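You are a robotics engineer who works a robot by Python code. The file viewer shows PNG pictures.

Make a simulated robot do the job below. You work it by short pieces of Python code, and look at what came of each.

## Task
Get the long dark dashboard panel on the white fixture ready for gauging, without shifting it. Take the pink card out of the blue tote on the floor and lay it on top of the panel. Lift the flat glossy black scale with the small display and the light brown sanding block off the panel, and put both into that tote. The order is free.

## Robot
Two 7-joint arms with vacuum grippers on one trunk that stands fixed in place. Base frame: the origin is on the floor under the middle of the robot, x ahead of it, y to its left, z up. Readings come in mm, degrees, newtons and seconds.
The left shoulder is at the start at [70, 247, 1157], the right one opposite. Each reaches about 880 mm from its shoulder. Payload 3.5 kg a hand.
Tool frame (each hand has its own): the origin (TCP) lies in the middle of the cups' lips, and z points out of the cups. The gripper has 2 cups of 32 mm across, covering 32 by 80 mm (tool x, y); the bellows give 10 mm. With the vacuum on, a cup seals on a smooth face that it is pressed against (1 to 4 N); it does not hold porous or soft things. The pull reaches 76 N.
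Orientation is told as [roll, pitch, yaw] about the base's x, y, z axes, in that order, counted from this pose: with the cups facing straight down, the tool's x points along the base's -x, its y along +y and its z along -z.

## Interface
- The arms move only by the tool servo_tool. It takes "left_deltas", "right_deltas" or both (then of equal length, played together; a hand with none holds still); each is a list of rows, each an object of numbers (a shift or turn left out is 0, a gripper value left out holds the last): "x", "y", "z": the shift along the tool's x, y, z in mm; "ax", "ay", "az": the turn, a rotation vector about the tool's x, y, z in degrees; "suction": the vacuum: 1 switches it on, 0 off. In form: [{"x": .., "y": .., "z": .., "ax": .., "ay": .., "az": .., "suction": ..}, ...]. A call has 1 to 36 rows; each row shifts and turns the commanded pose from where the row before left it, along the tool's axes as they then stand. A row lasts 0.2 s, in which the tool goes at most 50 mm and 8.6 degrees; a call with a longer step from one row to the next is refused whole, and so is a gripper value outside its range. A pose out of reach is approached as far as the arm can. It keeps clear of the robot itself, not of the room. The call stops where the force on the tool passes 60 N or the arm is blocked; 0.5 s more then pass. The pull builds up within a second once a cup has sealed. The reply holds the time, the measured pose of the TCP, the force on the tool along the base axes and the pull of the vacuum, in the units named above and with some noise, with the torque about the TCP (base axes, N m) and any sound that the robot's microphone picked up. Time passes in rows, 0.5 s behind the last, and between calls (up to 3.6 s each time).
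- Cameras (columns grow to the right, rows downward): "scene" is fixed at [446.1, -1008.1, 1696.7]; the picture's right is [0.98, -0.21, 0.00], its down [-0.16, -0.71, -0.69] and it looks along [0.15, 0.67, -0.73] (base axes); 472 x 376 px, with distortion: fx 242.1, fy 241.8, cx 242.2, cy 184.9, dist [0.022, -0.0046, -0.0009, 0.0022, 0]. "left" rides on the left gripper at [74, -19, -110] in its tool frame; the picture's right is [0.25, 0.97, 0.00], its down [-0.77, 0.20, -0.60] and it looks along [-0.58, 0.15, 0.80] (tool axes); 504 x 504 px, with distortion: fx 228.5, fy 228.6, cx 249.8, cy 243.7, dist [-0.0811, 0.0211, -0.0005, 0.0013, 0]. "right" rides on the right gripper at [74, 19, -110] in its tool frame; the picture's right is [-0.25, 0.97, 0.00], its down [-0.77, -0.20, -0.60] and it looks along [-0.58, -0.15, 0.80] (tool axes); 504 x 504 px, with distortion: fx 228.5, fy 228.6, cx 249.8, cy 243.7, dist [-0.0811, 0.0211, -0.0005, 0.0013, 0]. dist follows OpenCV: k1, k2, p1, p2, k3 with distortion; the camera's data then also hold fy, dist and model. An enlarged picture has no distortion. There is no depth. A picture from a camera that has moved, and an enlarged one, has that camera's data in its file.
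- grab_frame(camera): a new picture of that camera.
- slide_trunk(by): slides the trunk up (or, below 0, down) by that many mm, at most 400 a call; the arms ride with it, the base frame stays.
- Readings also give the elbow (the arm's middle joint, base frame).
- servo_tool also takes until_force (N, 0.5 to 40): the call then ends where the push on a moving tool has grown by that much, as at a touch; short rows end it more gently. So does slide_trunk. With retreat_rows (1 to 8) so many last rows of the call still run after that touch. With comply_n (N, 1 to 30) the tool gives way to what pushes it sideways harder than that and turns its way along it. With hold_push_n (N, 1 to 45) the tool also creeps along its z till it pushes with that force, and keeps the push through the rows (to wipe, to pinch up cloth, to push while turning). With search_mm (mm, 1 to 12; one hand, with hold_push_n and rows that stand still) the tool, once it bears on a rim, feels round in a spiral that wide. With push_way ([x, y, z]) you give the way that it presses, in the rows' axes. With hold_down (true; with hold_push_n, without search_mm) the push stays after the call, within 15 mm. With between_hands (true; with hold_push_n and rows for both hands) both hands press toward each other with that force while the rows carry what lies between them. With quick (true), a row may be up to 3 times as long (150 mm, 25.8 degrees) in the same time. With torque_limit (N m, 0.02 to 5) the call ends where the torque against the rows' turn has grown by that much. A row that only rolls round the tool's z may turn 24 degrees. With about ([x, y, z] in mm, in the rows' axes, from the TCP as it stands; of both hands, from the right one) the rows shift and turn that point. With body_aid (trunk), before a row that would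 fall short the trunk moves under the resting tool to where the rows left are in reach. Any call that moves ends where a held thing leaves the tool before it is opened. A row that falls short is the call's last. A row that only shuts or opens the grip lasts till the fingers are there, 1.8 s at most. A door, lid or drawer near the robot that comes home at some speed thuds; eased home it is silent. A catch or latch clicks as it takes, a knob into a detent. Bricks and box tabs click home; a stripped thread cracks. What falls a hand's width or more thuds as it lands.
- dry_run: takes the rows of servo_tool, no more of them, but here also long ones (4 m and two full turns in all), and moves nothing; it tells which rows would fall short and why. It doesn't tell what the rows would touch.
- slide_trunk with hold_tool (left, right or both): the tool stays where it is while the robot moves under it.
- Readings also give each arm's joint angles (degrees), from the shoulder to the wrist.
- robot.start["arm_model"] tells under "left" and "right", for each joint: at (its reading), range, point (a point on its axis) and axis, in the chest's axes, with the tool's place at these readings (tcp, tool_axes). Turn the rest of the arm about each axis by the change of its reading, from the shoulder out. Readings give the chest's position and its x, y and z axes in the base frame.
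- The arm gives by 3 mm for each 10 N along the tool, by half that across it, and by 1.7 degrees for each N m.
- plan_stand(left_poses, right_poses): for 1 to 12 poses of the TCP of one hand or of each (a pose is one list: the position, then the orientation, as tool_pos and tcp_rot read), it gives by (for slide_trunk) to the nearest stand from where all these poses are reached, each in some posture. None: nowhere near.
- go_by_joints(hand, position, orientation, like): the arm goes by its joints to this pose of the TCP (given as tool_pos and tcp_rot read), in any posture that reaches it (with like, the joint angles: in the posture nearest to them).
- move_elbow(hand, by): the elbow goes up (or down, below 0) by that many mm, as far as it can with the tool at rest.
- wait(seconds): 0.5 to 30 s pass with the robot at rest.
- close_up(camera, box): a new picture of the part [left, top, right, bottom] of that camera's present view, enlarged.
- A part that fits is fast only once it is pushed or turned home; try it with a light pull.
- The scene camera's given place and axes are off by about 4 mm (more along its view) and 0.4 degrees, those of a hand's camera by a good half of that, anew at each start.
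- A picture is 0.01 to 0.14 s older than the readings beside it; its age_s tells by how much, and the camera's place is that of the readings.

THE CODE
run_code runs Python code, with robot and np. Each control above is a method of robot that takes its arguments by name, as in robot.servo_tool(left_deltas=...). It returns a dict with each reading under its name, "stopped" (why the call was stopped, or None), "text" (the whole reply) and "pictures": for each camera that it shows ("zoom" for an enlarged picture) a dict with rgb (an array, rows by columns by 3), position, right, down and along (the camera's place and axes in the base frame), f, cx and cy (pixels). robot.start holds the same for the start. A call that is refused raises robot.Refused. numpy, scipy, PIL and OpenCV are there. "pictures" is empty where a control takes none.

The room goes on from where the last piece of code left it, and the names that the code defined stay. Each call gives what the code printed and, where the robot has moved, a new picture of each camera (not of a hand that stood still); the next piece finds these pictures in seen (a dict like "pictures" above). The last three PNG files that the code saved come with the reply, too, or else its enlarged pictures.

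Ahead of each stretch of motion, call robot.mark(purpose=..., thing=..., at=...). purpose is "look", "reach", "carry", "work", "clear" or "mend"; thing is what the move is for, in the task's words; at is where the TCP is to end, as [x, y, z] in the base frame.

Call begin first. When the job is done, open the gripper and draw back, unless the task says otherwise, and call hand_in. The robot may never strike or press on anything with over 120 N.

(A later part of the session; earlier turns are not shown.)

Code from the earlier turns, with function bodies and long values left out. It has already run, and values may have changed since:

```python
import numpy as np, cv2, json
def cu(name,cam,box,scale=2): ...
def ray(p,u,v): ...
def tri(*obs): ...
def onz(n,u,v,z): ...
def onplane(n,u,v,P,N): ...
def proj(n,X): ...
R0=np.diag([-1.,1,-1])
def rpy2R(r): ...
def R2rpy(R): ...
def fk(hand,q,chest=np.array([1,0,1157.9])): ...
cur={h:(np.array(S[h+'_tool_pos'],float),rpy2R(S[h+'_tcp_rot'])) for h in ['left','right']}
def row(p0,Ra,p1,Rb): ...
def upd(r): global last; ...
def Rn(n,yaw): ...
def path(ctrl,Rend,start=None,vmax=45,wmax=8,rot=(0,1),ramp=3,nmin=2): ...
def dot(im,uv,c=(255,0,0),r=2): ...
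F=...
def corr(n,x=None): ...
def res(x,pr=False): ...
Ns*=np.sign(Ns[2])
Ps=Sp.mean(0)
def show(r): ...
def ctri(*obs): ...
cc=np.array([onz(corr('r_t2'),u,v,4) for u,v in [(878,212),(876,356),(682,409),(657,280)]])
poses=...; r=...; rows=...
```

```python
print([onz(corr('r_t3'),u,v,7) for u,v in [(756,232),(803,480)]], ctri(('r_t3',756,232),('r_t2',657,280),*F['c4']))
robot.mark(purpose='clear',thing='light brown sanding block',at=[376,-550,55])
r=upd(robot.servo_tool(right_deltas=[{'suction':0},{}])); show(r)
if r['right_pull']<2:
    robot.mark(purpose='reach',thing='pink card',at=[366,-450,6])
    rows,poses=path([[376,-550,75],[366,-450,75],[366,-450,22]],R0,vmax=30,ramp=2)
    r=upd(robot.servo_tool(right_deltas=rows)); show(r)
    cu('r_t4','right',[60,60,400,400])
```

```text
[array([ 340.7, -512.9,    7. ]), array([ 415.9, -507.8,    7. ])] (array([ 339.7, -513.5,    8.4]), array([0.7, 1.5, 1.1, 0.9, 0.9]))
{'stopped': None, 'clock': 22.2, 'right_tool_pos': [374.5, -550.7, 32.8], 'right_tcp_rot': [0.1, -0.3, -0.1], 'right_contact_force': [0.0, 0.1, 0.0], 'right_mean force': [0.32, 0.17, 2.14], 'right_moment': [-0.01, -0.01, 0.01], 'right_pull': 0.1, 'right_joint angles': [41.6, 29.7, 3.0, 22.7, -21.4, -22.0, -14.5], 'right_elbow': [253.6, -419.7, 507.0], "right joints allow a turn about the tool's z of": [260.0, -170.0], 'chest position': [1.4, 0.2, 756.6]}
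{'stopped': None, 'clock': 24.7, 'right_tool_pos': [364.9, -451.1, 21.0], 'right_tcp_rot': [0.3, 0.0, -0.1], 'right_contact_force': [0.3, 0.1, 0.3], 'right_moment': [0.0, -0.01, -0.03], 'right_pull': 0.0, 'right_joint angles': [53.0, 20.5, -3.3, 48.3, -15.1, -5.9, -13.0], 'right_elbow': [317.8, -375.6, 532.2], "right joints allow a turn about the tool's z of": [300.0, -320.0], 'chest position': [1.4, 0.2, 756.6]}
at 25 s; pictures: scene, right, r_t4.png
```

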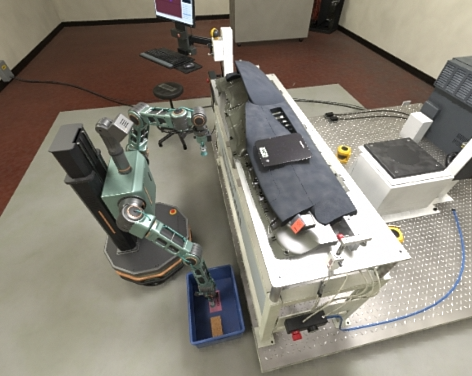

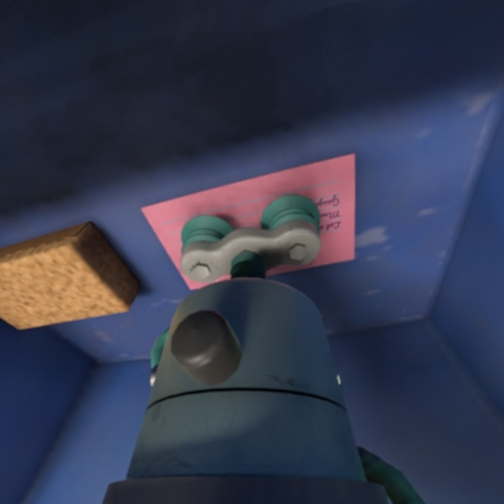

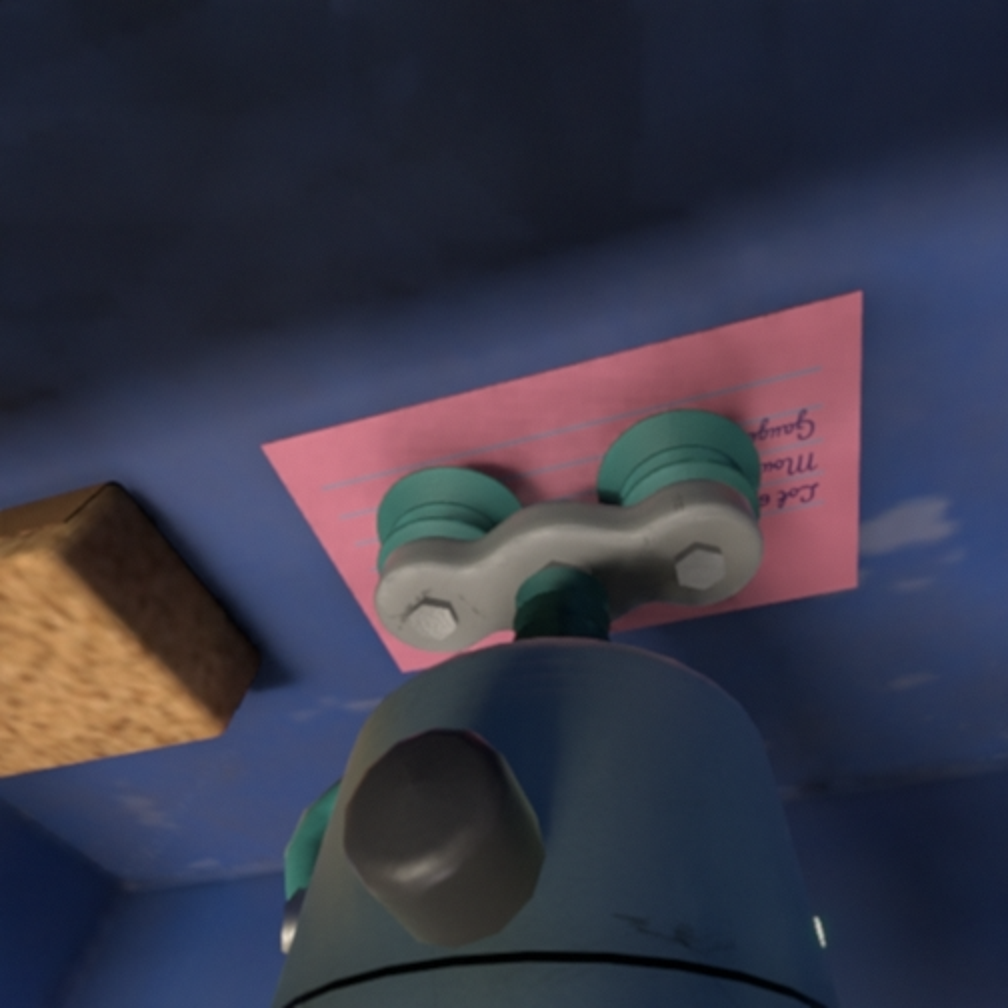

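```python
cc=np.array([onz(corr('r_t4'),u,v,6) for u,v in [(862,290),(857,586),(403,672),(261,445)]]); print(cc)
print('block',[onz(corr('r_t4'),u,v,6) for u,v in [(112,483),(259,660)]])
print('floor corner',onz(corr('r_t4'),120,886,6))
if cc[[0,3],0].max()<346:
    rows,poses=path([[366.5,-450,-3]],R0,vmax=3,ramp=0)
    rows[2]['suction']=1
    r=upd(robot.servo_tool(right_deltas=rows,until_force=4)); show(r)
# panel surface from the two seams
def seam(a,la,b,lb):
    def pl(n,l):
        o,d1=ray(corr(n),*l[0]);_,d2=ray(corr(n),*l[1]); return o,np.cross(d1,d2)
    o,N=pl(b,lb)
    return [onplane(corr(a),*q,o,N) for q in la]
print(seam('s_pan2',[(221,212),(352,490)],'l_pan2',[(389,344),(830,425)]))
print(seam('s_pan2',[(484,160),(739,642)],'l_pan2',[(151,566),(850,717)]))
```

```text
[[ 342.9 -385.4    6. ]
 [ 418.3 -385.9    6. ]
 [ 418.1 -512.4    6. ]
 [ 342.2 -512.1    6. ]]
block [array([ 341.9, -550.3,    6. ]), array([ 402.8, -550. ,    6. ])]
floor corner [ 508.8 -680.7    6. ]
{'stopped': "stopped in row 8 (right hand): the force on the tool changed by as much as was asked; the commanded pose now lies on the row's line, as far along as the tool got", 'clock': 26.8, 'right_tool_pos': [367.9, -449.7, 6.8], 'right_tcp_rot': [-0.3, 0.1, -0.1], 'right_contact_force': [0.3, -0.5, 1.3], 'right_moment': [0.1, -0.01, -0.02], 'right_pull': 11.0, 'right_joint angles': [48.8, 19.9, -2.0, 41.1, -14.4, -8.9, -11.6], 'right_elbow': [301.8, -372.2, 511.7], "right joints allow a turn about the tool's z of": [300.0, -320.0], 'chest position': [1.3, 0.4, 756.6]}
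[array([ 717. , -289. ,  990.3]), array([ 719.8, -431.1,  992.3])]
[array([ 811. , -302.7, 1009.6]), array([ 820.7, -517.7,  990.2])]
at 27 s; pictures: scene, right
```

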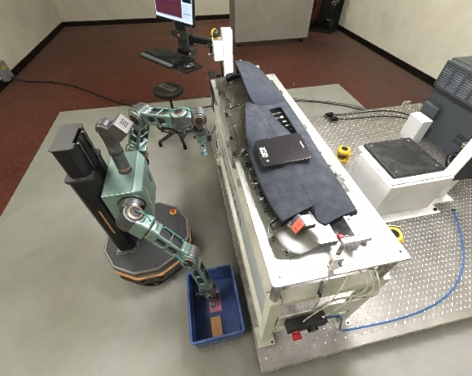

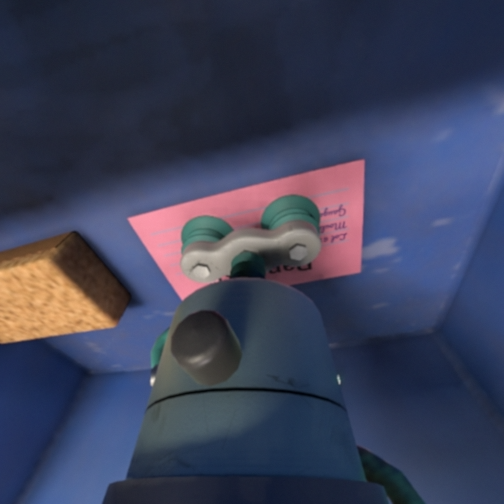

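```python
robot.mark(purpose='carry',thing='pink card',at=[755,-395,1001])
rows,poses=path([[370,-448,265]],R0,vmax=40,ramp=4)
r=upd(robot.servo_tool(right_deltas=rows)); show(r)
if r['stopped'] is None and r['right_pull']>8:
    r=upd(robot.slide_trunk(by=400)); show(r)
print(seam('l_pan2',[(389,344),(600,380),(830,425)],'r_b4',[(918,550),(940,675)]))
print(seam('l_pan2',[(389,344),(600,380),(830,425)],'r_b2',[(541,372),(637,735)]))
print(seam('l_pan2',[(151,566),(400,619),(600,662),(850,717)],'r_b4',[(230,46),(555,627)]))
```

```text
{'stopped': None, 'clock': 29.4, 'right_tool_pos': [372.5, -448.0, 266.6], 'right_tcp_rot': [0.1, -0.1, -0.1], 'right_contact_force': [0.1, -0.5, 0.7], 'right_moment': [0.04, -0.02, -0.02], 'right_pull': 11.1, 'right_joint angles': [99.1, 20.6, -19.9, 104.5, -16.7, 5.4, -24.9], 'right_elbow': [401.0, -383.1, 783.5], "right joints allow a turn about the tool's z of": [220.0, -170.0], 'chest position': [1.3, 0.2, 756.6]}
{'stopped': None, 'clock': 34.7, 'right_tool_pos': [372.3, -449.3, 665.8], 'right_tcp_rot': [0.1, -0.1, -0.1], 'right_contact_force': [-0.5, 0.1, -0.4], 'right_moment': [-0.04, 0.04, 0.04], 'right_pull': 11.4, 'right_joint angles': [98.7, 20.5, -20.0, 104.2, -17.0, 5.5, -24.8], 'right_elbow': [402.1, -384.5, 1179.8], 'chest position': [-0.2, -0.3, 1156.8]}
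[array([ 718. , -429.5,  994.9]), array([ 717.6, -378. ,  991.9]), array([ 717.1, -318. ,  991.4])]
[array([ 720.9, -432.7,  990.9]), array([ 719.1, -379.4,  989.8]), array([ 716.7, -317.7,  991.9])]
[array([ 820.8, -521.6,  989.9]), array([ 820. , -451.2,  993.5]), array([ 818.8, -392.7,  997.3]), array([ 815.4, -316.7, 1004.6])]
at 35 s; pictures: scene, right, left
```

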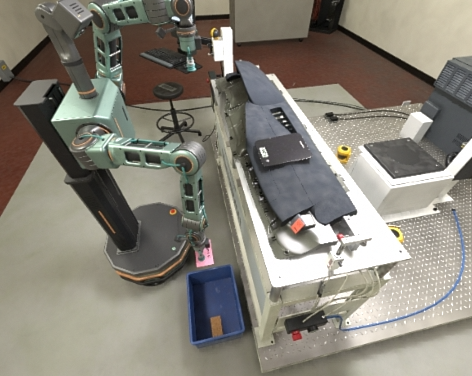

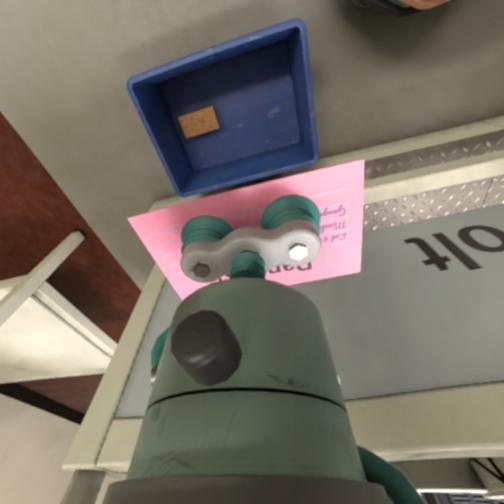

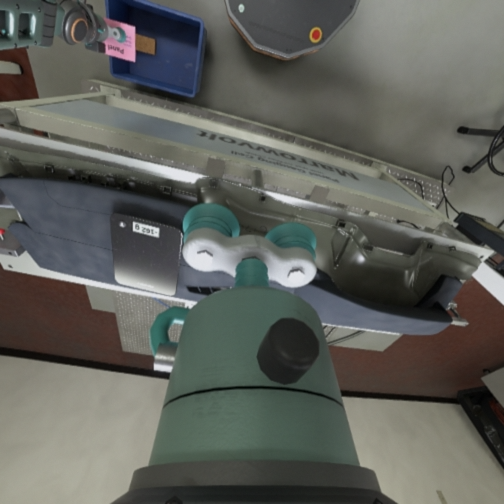

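```python
Rcd=Rn([-0.068,-0.01,1],0)
rows,poses=path([[400,-440,900],[440,-425,1110],[735,-394,1100],[749,-393,1018]],Rcd,rot=(0.5,0.95))
print(len(rows)); print(np.array([p[0] for p in poses]))
t=robot.dry_run(right_deltas=rows+[row(*poses[-1],[750,-393,990],Rcd)])['text']; print(t)
if t.startswith('every'):
    r=upd(robot.servo_tool(right_deltas=rows)); show(r)
    cu('r_c1','right',[60,60,440,440]); cu('s_c1','scene',[250,150,330,214]); cu('l_c1','left',[20,170,130,280])
```

```text
20
[[ 373.8 -448.8  678.2]
 [ 376.7 -447.8  702.9]
 [ 381.3 -446.3  739.9]
 [ 386.7 -444.4  783.2]
 [ 392.4 -442.4  826.4]
 [ 398.3 -440.4  869.5]
 [ 404.6 -438.1  912.6]
 [ 411.3 -435.7  955.6]
 [ 418.8 -433.   998.5]
 [ 431.6 -429.5 1039.8]
 [ 458.7 -424.9 1073.3]
 [ 496.5 -419.8 1093.9]
 [ 538.7 -414.8 1103.3]
 [ 582.  -410.1 1105.1]
 [ 625.3 -405.5 1102.2]
 [ 667.8 -401.1 1094. ]
 [ 707.7 -397.  1077.3]
 [ 735.  -394.3 1052.3]
 [ 746.1 -393.2 1030.1]
 [ 749.  -393.  1018. ]]
every row is in reach
{'stopped': None, 'clock': 39.2, 'right_tool_pos': [749.0, -389.9, 1019.5], 'right_tcp_rot': [0.6, -3.6, 0.2], 'right_contact_force': [-0.7, -0.2, 0.1], 'right_moment': [0.02, 0.01, -0.01], 'right_pull': 11.5, 'right_joint angles': [108.0, 12.6, -5.3, 27.8, -11.0, -76.1, -3.0], 'right_elbow': [412.8, -330.2, 1234.0], "right joints allow a turn about the tool's z of": [210.0, -180.0], 'chest position': [-0.2, -0.3, 1156.7]}
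at 39 s; pictures: scene, right, r_c1.png, s_c1.png, l_c1.png
```

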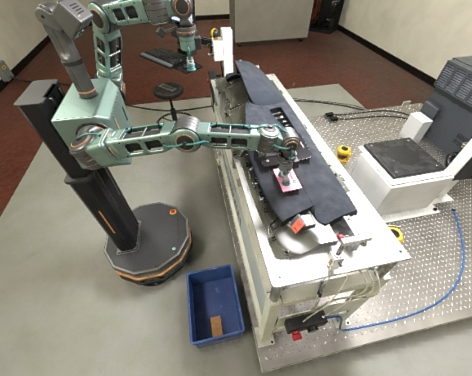

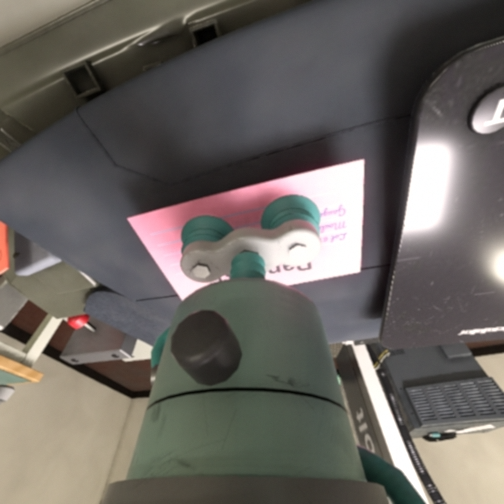

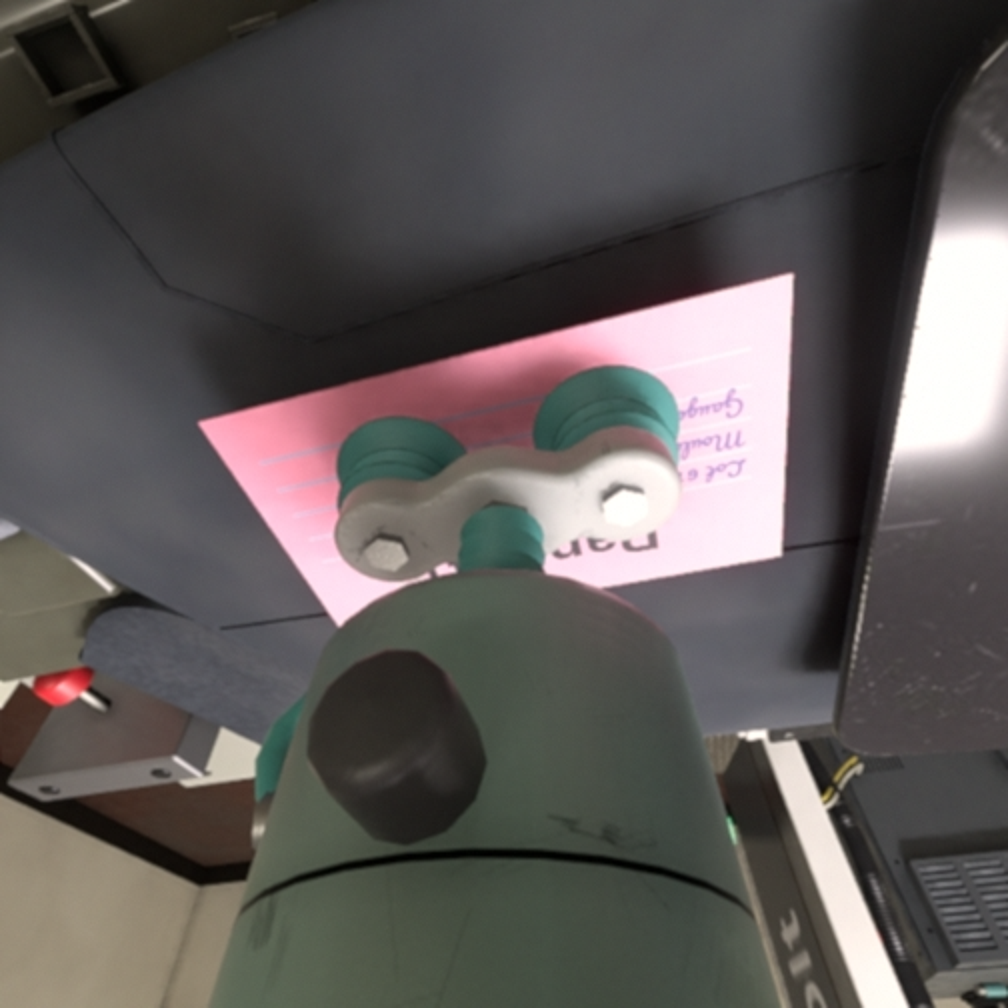

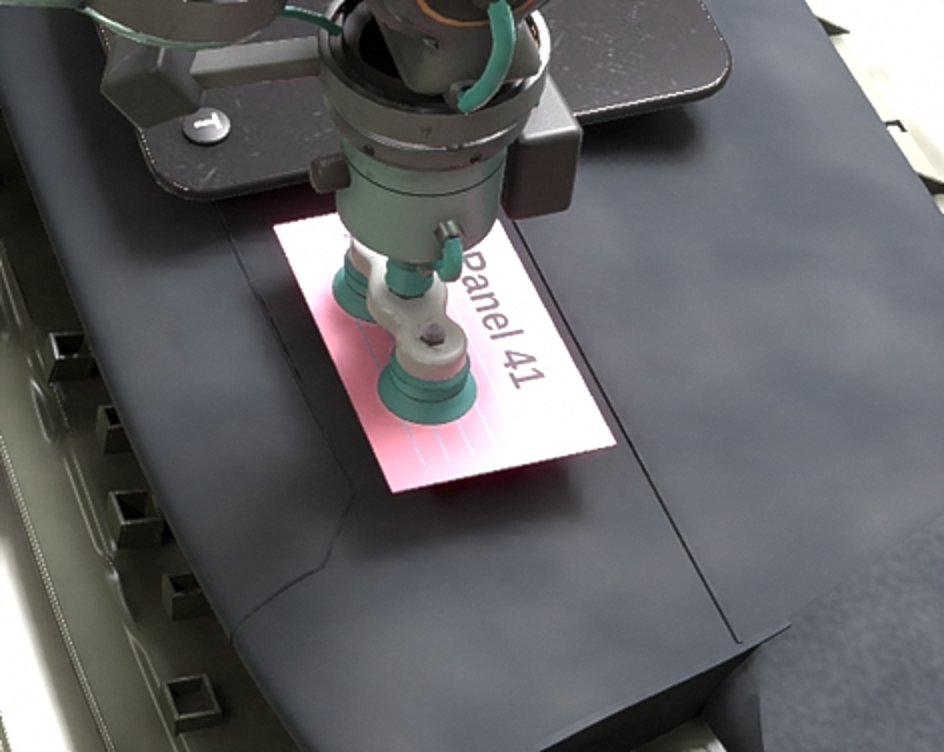

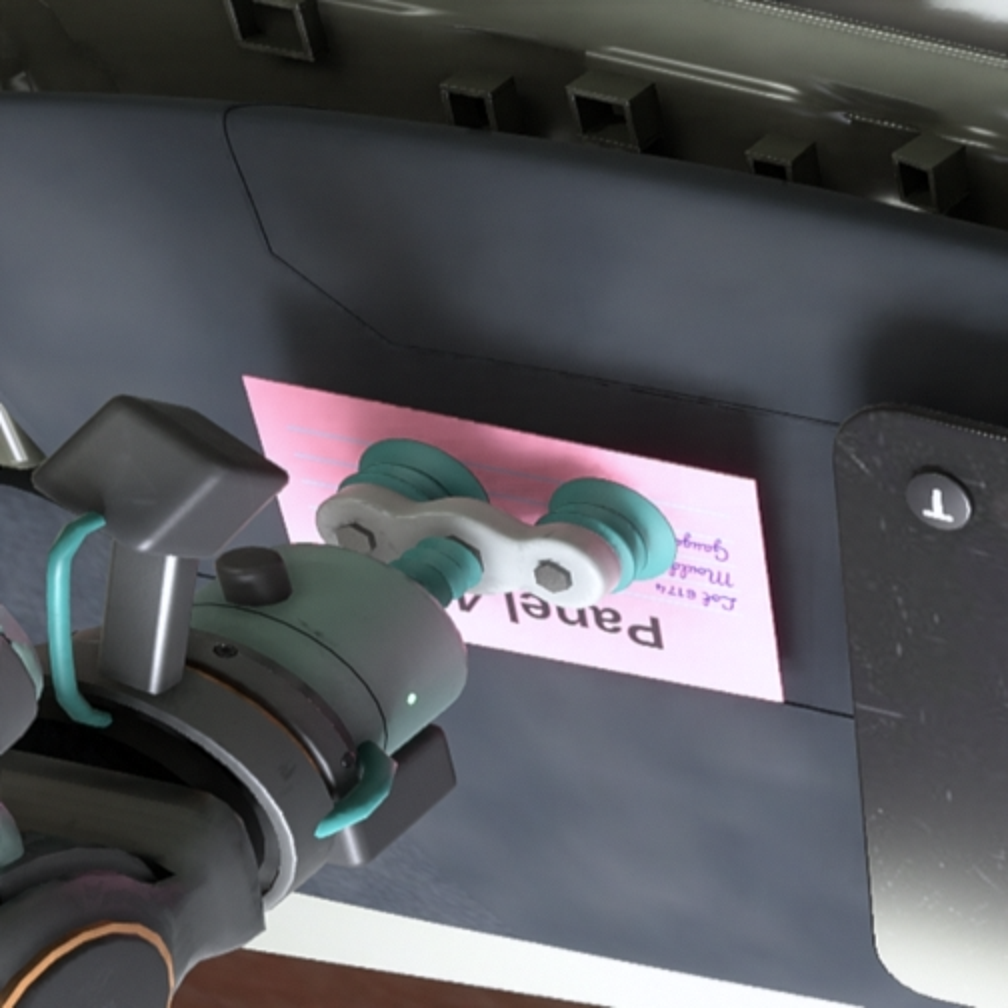

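```python
rows,poses=path([[750.5,-392,991]],cur['right'][1],vmax=2.5,ramp=0)
r=upd(robot.servo_tool(right_deltas=rows,until_force=2.5)); show(r)
cu('r_c2','right',[60,60,440,440]); cu('s_c2','scene',[250,150,330,214]); cu('l_c2','left',[20,170,130,280]);
```

```text
{'stopped': "stopped in row 8 (right hand): the force on the tool changed by as much as was asked; the commanded pose now lies on the row's line, as far along as the tool got", 'clock': 41.3, 'right_tool_pos': [750.9, -391.2, 1005.0], 'right_tcp_rot': [0.8, -3.7, 0.2], 'right_contact_force': [0.1, 0.6, 1.4], 'right_moment': [0.06, -0.04, -0.06], 'right_pull': 10.7, 'right_joint angles': [106.5, 12.8, -5.0, 27.0, -10.8, -75.3, -3.3], 'right_elbow': [412.7, -330.8, 1229.9], "right joints allow a turn about the tool's z of": [210.0, -180.0], 'chest position': [-0.3, -0.3, 1156.7]}
at 41 s; pictures: scene, right, r_c2.png, s_c2.png, l_c2.png
```

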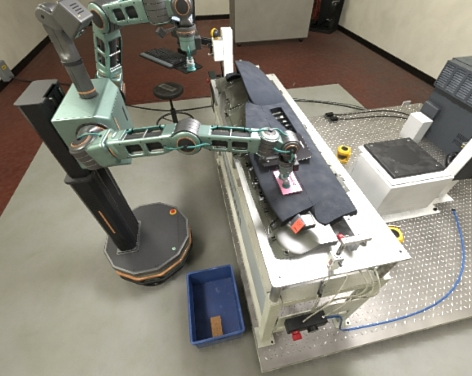

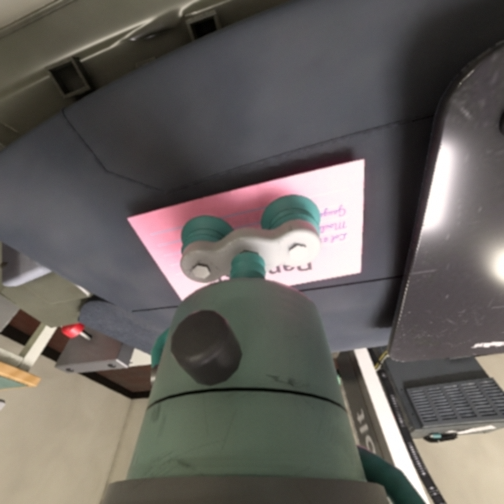

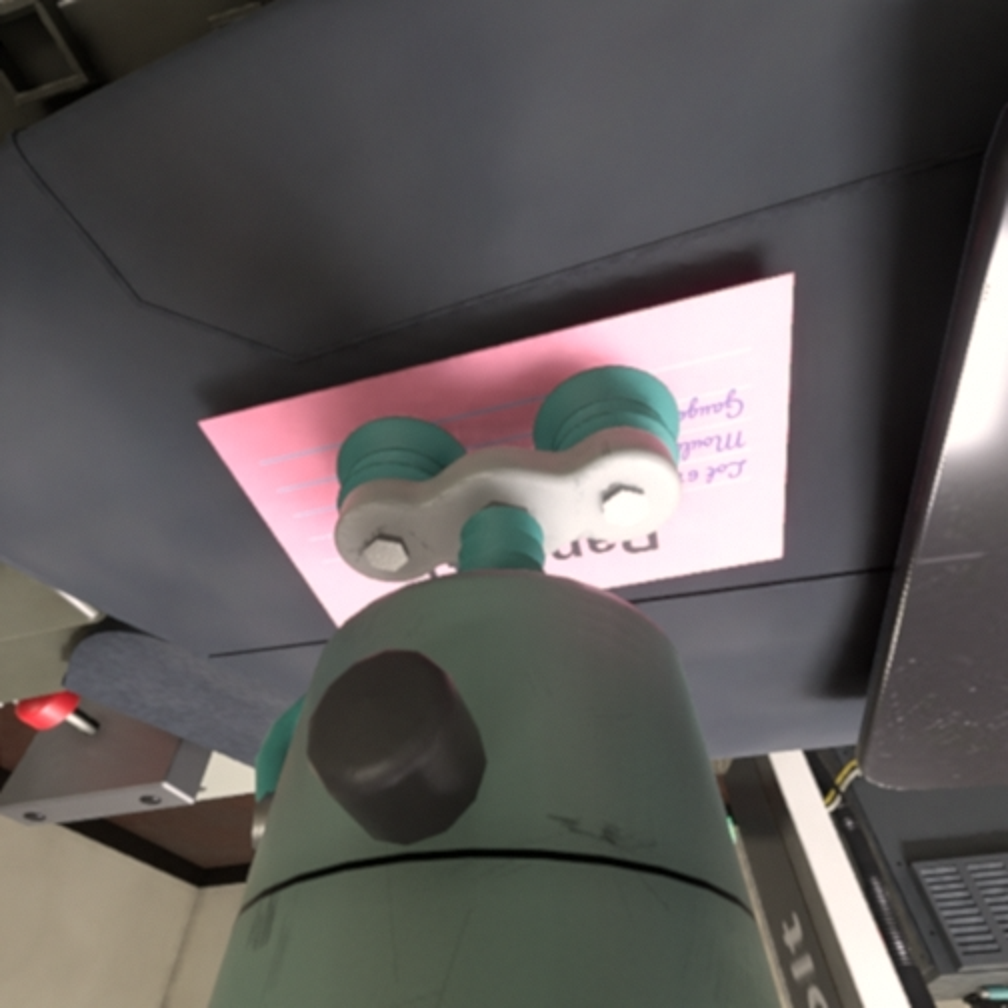

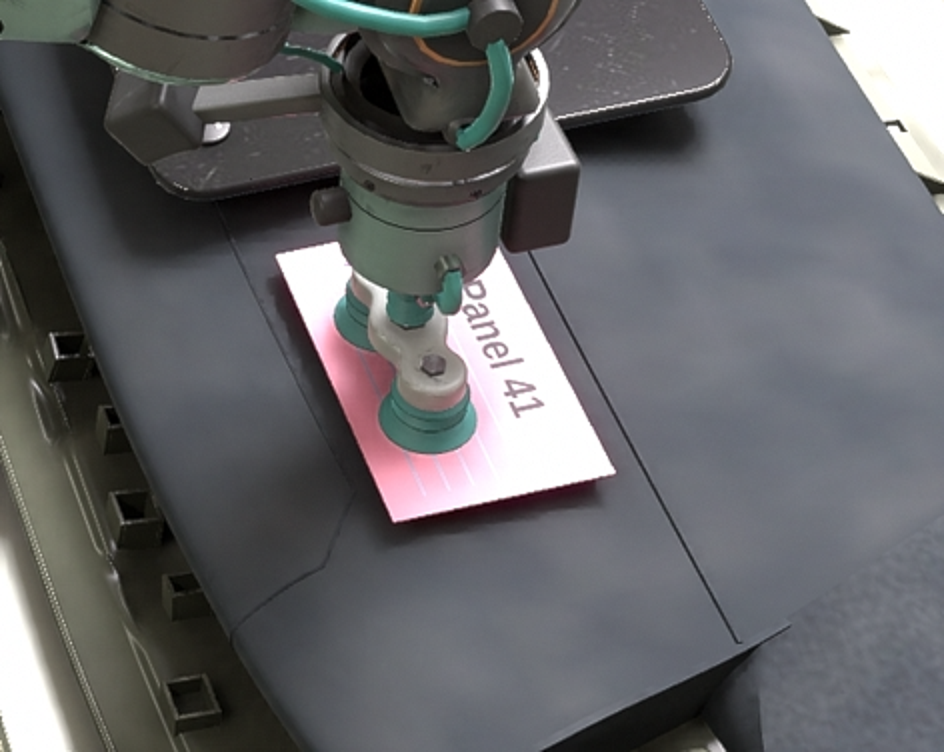

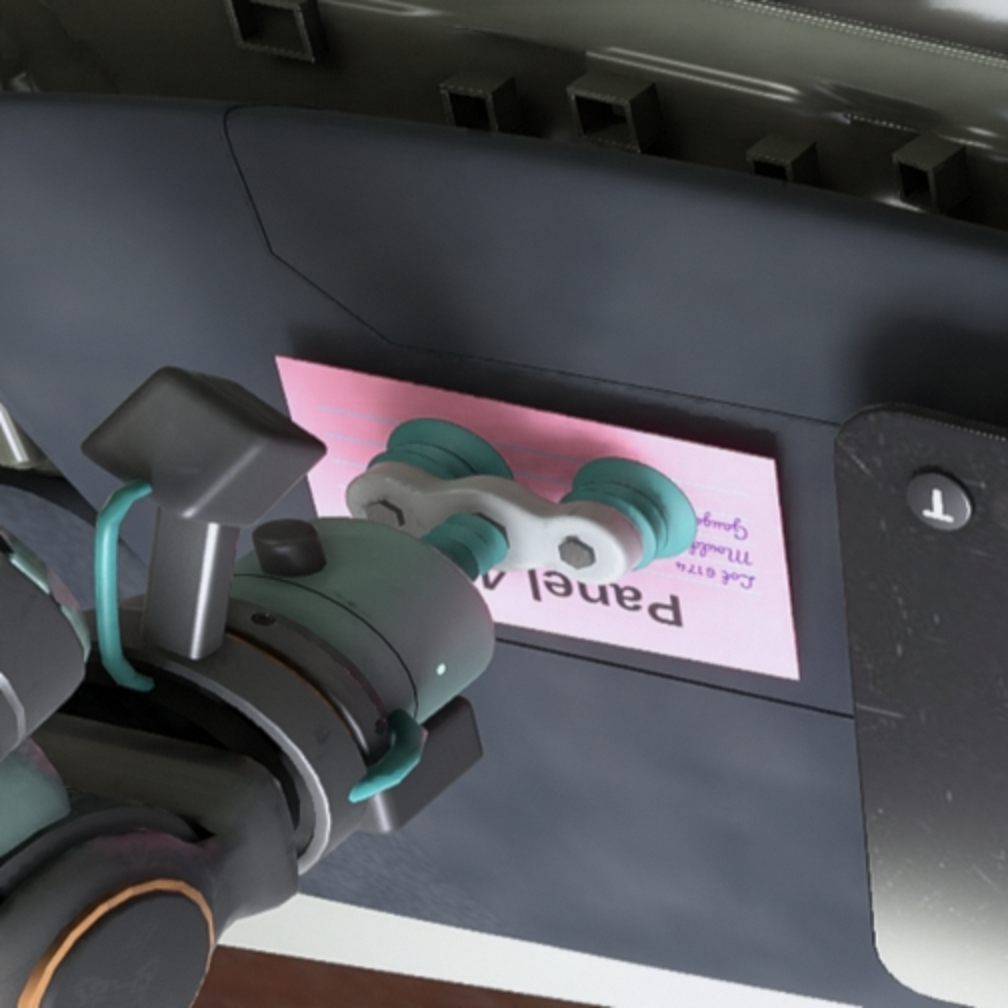

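```python
def zs(x,y): return Ps[2]-(Ns[0]*(x-Ps[0])+Ns[1]*(y-Ps[1]))/Ns[2]
G=np.array([770,-221.5,zs(770,-221.5)]); Rs=Rn(Ns,90); print(G)
rows,poses=path([[745,-392,1062],[755,-235,1078],G+Ns*17],Rs,rot=(0.1,0.97),vmax=30,ramp=2)
t=robot.dry_run(right_deltas=rows+[row(*poses[-1],G-Ns*8,Rs)])['text']; print(t,len(rows)); print(np.array([p[0] for p in poses]))
if t.startswith('every'):
    robot.mark(purpose='clear',thing='pink card',at=[747,-390,1040])
    r=upd(robot.servo_tool(right_deltas=[{'suction':0},{}])); show(r)
    if r['right_pull']<2:
        robot.mark(purpose='reach',thing='flat glossy black scale',at=[float(v) for v in G])
        r=upd(robot.servo_tool(right_deltas=rows)); show(r)
        cu('r_s1','right',[20,20,480,480]); cu('s_s1','scene',[245,120,335,200]); cu('l_s1','left',[40,170,200,330]);
```

```text
[ 770.  -221.5 1028.7]
every row is in reach 14
[[ 749.8 -390.5 1016.7]
 [ 748.4 -385.3 1033.3]
 [ 747.8 -375.7 1046.5]
 [ 747.8 -362.6 1056.3]
 [ 748.2 -347.7 1063. ]
 [ 748.9 -331.8 1067.2]
 [ 749.9 -315.6 1069.8]
 [ 751.  -299.3 1071.1]
 [ 752.5 -283.  1071.6]
 [ 754.6 -266.7 1070.7]
 [ 757.3 -250.8 1067.7]
 [ 761.2 -236.2 1061.5]
 [ 765.4 -226.9 1053.3]
 [ 768.8 -222.7 1045.6]]
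{'stopped': None, 'clock': 42.3, 'right_tool_pos': [750.0, -391.9, 1003.5], 'right_tcp_rot': [0.8, -3.6, 0.1], 'right_contact_force': [-0.5, 0.7, 1.0], 'right_mean force': [0.38, 0.0, 0.61], 'right_moment': [0.01, 0.0, 0.03], 'right_pull': 0.1, 'right_joint angles': [107.0, 12.8, -5.3, 28.1, -11.0, -74.7, -3.2], 'right_elbow': [411.4, -327.6, 1230.6], "right joints allow a turn about the tool's z of": [210.0, -180.0], 'chest position': [-0.2, -0.3, 1156.7]}
{'stopped': None, 'clock': 45.6, 'right_tool_pos': [768.8, -222.6, 1043.2], 'right_tcp_rot': [-4.4, -3.9, 90.2], 'right_contact_force': [-0.3, -0.2, -0.6], 'right_moment': [-0.01, 0.01, 0.02], 'right_pull': 0.1, 'right_joint angles': [102.1, 2.0, 1.4, 12.5, -24.9, -84.8, -66.9], 'right_elbow': [428.1, -259.7, 1204.1], "right joints allow a turn about the tool's z of": [280.0, -100.0], 'chest position': [-0.1, -0.2, 1156.7]}
at 46 s; pictures: scene, right, r_s1.png, s_s1.png, l_s1.png
```

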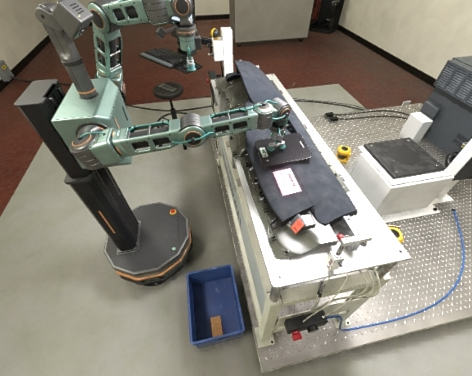

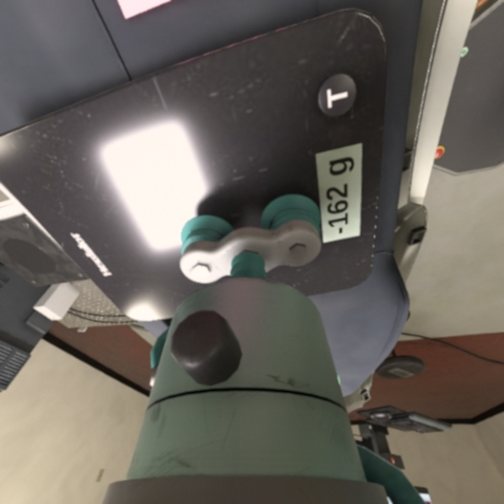

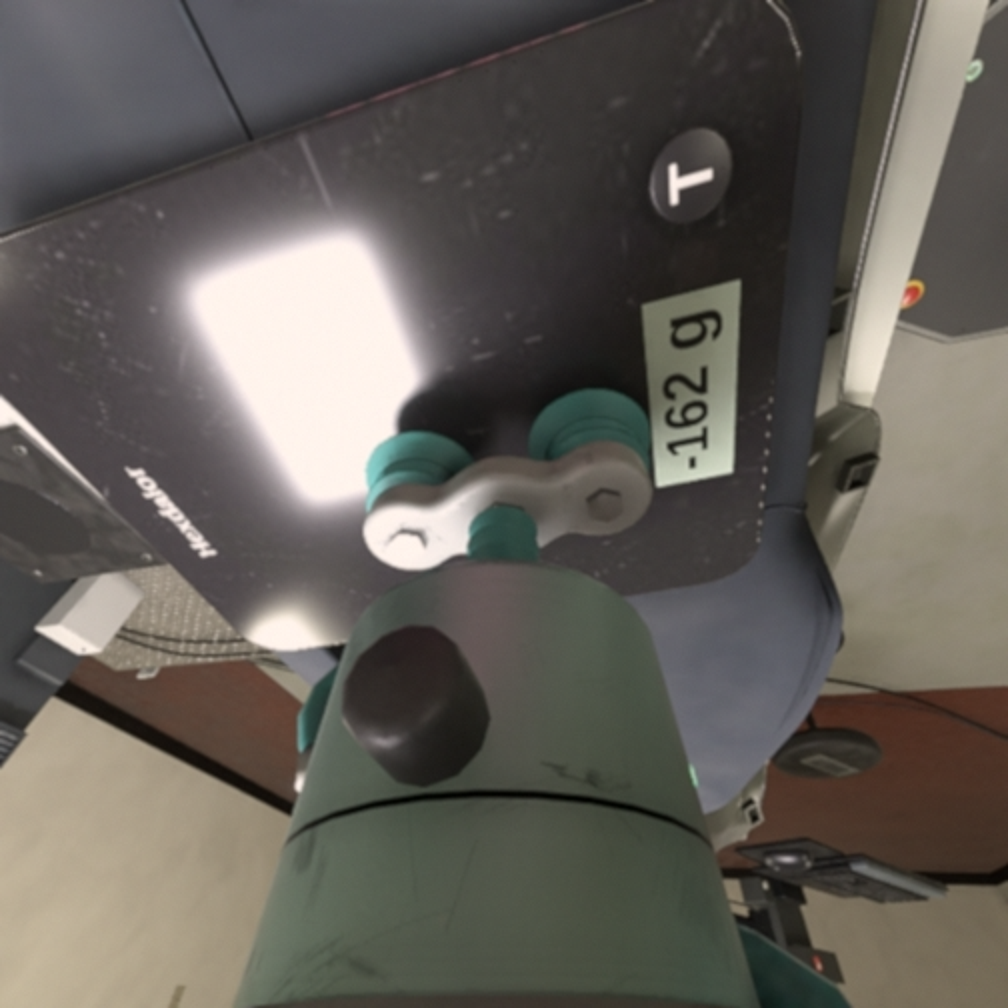

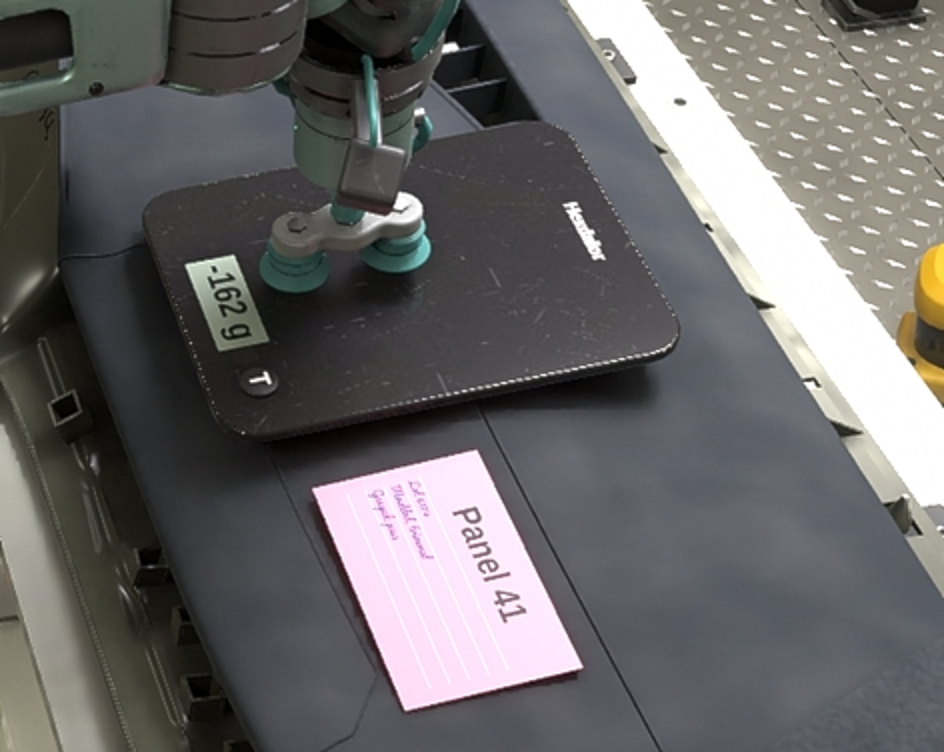

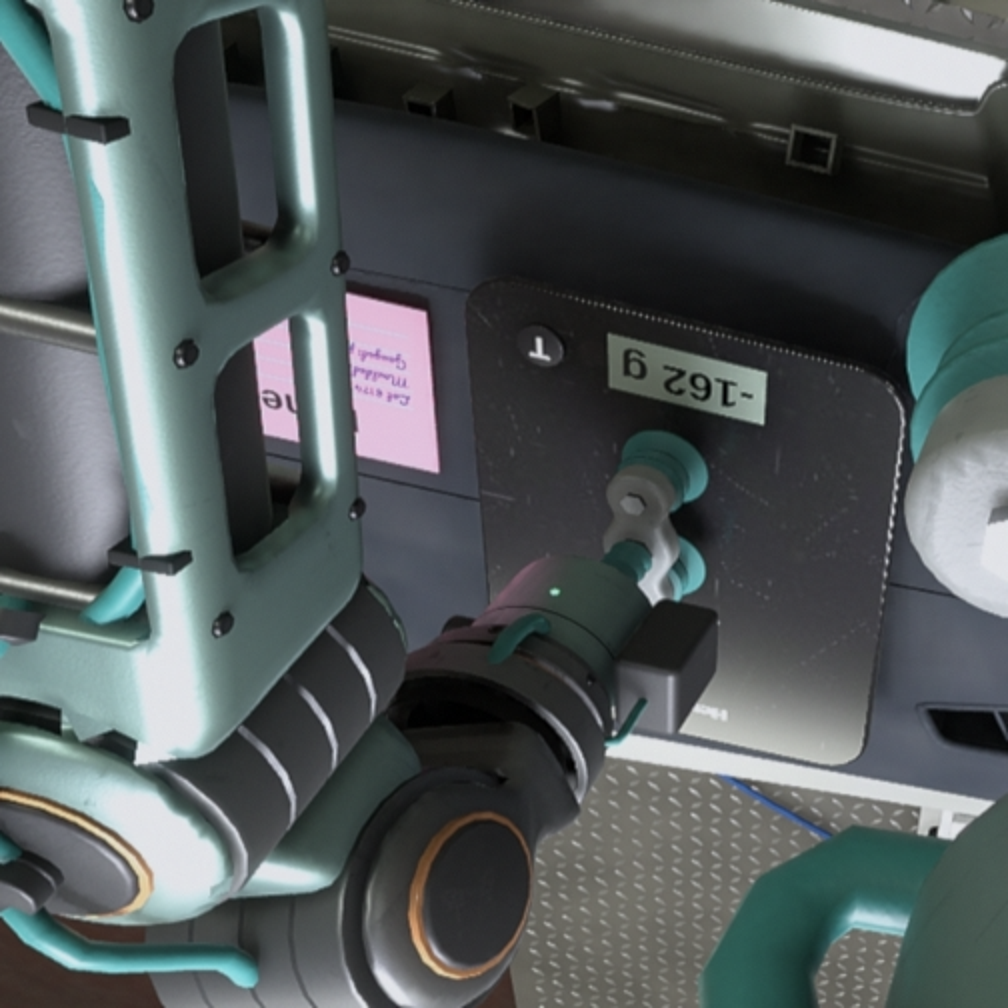

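```python
print([onplane(corr('r_s1'),u,v,Ps,Ns) for u,v in [(642,304),(655,487),(733,474),(741,280)]])
rows,poses=path([[769.5,-221,1019]],Rs,vmax=2.5,ramp=0)
rows[3]['suction']=1
r=upd(robot.servo_tool(right_deltas=rows,until_force=4)); show(r)
cu('r_s2','right',[0,0,504,504]); cu('s_s2','scene',[245,120,335,200]);
```

```text
[array([ 725.9, -249.8, 1023.5]), array([ 726.8, -190.4, 1027.7]), array([ 702.4, -189.4, 1026. ]), array([ 702. , -249.2, 1021.8])]
{'stopped': "stopped in row 7 (right hand): the force on the tool changed by as much as was asked; the commanded pose now lies on the row's line, as far along as the tool got", 'clock': 47.4, 'right_tool_pos': [767.5, -223.0, 1029.8], 'right_tcp_rot': [-4.3, -3.7, 90.1], 'right_contact_force': [0.2, -0.6, -0.5], 'right_moment': [0.01, 0.1, -0.03], 'right_pull': 75.5, 'right_joint angles': [103.8, 1.5, 0.0, 18.2, -22.7, -80.7, -68.9], 'right_elbow': [423.0, -256.1, 1214.6], "right joints allow a turn about the tool's z of": [280.0, -100.0], 'chest position': [0.1, -0.3, 1156.7]}
at 47 s; pictures: scene, right, r_s2.png, s_s2.png
```

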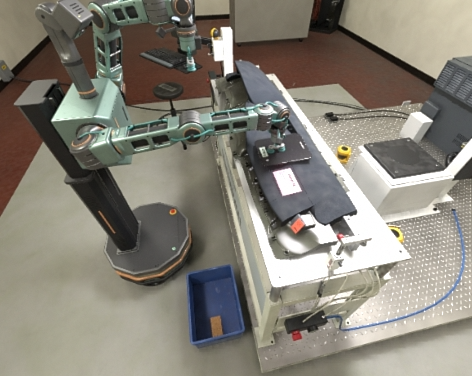

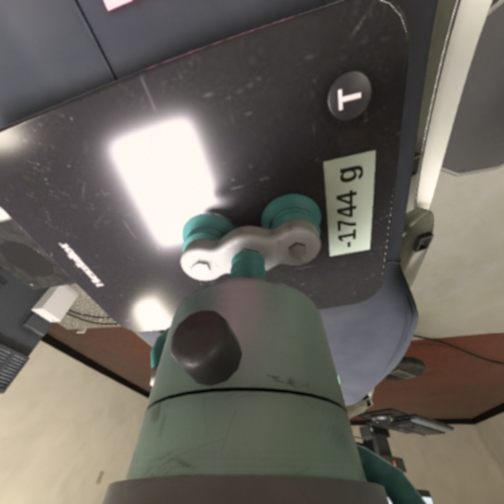

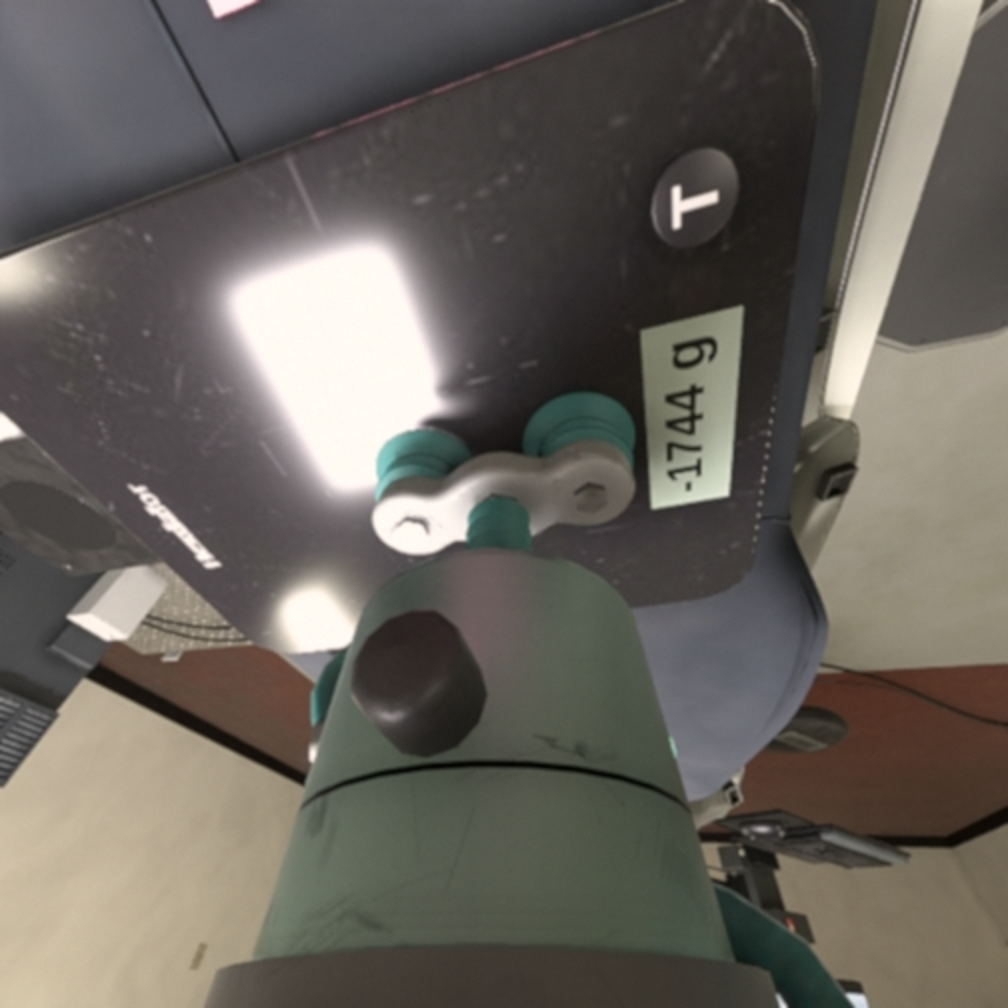

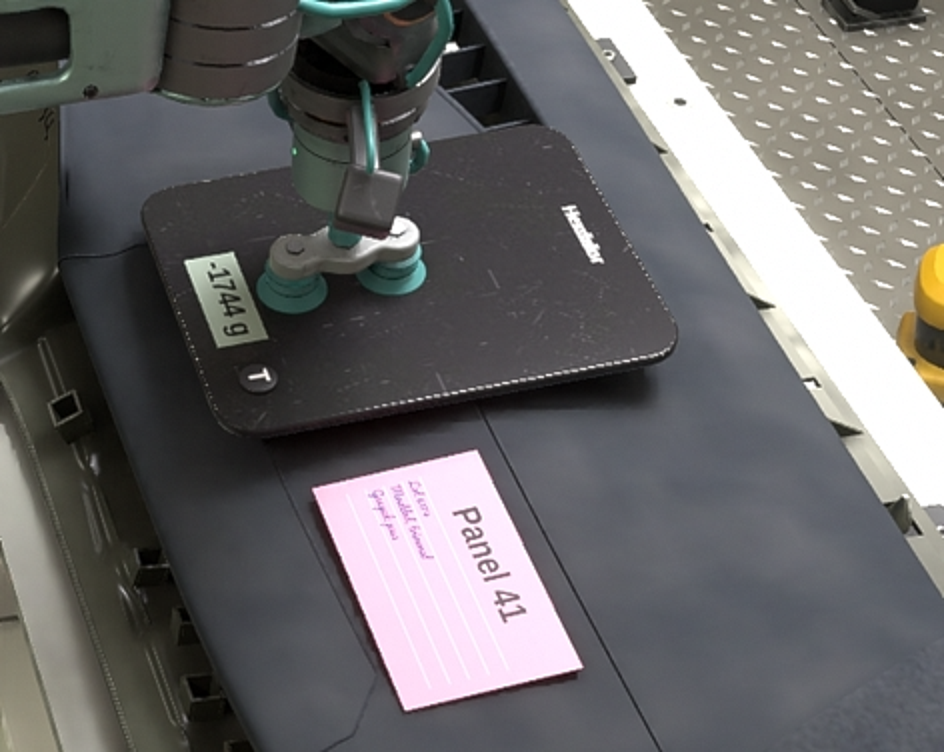

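```python
P0,Rc=cur['right']
print([Rc.T@(onplane(corr('r_s2'),u,v,P0,Rc[:,2])-P0) for u,v in [(100,212),(600,30),(815,150),(765,480),(50,450),(220,600),(660,604),(330,651)]])
Rs2=Rn([0,0,1],90)
rows,poses=path([[755,-225,1105],[560,-300,1115],[347,-434,1095],[347,-434,850],[347,-434,660]],Rs2,rot=(0.1,0.45),vmax=42,ramp=4)
print(len(rows)); print(np.array([p[0] for p in poses]))
t=robot.dry_run(right_deltas=rows+[row(*poses[-1],[347,-434,420],Rs2)])['text']; print(t)
if t.startswith('every'):
    robot.mark(purpose='carry',thing='flat glossy black scale',at=[347,-434,30])
    r=upd(robot.servo_tool(right_deltas=rows)); show(r)
    if r['stopped'] is None and r['right_pull']>60:
        r=upd(robot.slide_trunk(by=-400)); show(r)
        cu('r_s3','right',[0,0,504,504]); cu('s_s3','scene',[165,255,275,355]); cu('l_s3','left',[10,0,200,190]);
```

```text
[array([ 80.8, -66.1,  -0. ]), array([80.1, 40.3,  0. ]), array([52.7, 79.3,  0. ]), array([-30.9,  78.2,  -0. ]), array([  35.5, -129.6,    0. ]), array([ -38.8, -126.2,   -0. ]), array([-86. ,  43.9,  -0. ]), array([ -83. , -101.6,    0. ])]
26
[[ 765.7 -223.4 1038.6]
 [ 759.9 -225.  1055.4]
 [ 745.3 -229.8 1077.2]
 [ 717.5 -239.8 1096.9]
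 [ 681.2 -253.4 1107.5]
 [ 643.8 -267.9 1110.6]
 [ 606.8 -283.7 1111.6]
 [ 570.4 -301.  1111.5]
 [ 534.7 -319.5 1110.5]
 [ 499.6 -339.1 1108.7]
 [ 465.1 -359.8 1106. ]
 [ 431.3 -381.  1101.4]
 [ 399.  -401.3 1088.8]
 [ 371.9 -418.3 1064.7]
 [ 354.7 -429.1 1030.3]
 [ 347.7 -433.6  991. ]
 [ 347.  -434.   950.8]
 [ 347.  -434.   910.5]
 [ 347.  -434.   870.2]
 [ 347.  -434.   830. ]
 [ 347.  -434.   789.7]
 [ 347.  -434.   749.5]
 [ 347.  -434.   713.7]
 [ 347.  -434.   686.8]
 [ 347.  -434.   668.9]
 [ 347.  -434.   660. ]]
every row is in reach
{'stopped': None, 'clock': 53.1, 'right_tool_pos': [345.9, -432.5, 664.0], 'right_tcp_rot': [0.6, 0.1, 89.9], 'right_contact_force': [-0.2, -0.9, -3.9], 'right_moment': [-0.02, 0.17, 0.02], 'right_pull': 75.6, 'right_joint angles': [92.4, 7.8, -31.8, 108.0, -32.0, 12.4, -107.2], 'right_elbow': [421.3, -311.2, 1147.0], "right joints allow a turn about the tool's z of": [310.0, -80.0], 'chest position': [1.4, -0.8, 1158.4]}
{'stopped': None, 'clock': 58.4, 'right_tool_pos': [345.8, -433.1, 263.4], 'right_tcp_rot': [0.5, 0.2, 89.9], 'right_contact_force': [0.0, -0.1, -3.9], 'right_moment': [0.02, 0.15, 0.03], 'right_pull': 75.5, 'right_joint angles': [92.3, 7.1, -32.5, 108.2, -32.9, 12.8, -106.9], 'right_elbow': [421.5, -309.4, 748.5], 'chest position': [0.8, -0.2, 758.2]}
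at 58 s; pictures: scene, right, left, r_s3.png, s_s3.png, l_s3.png
```

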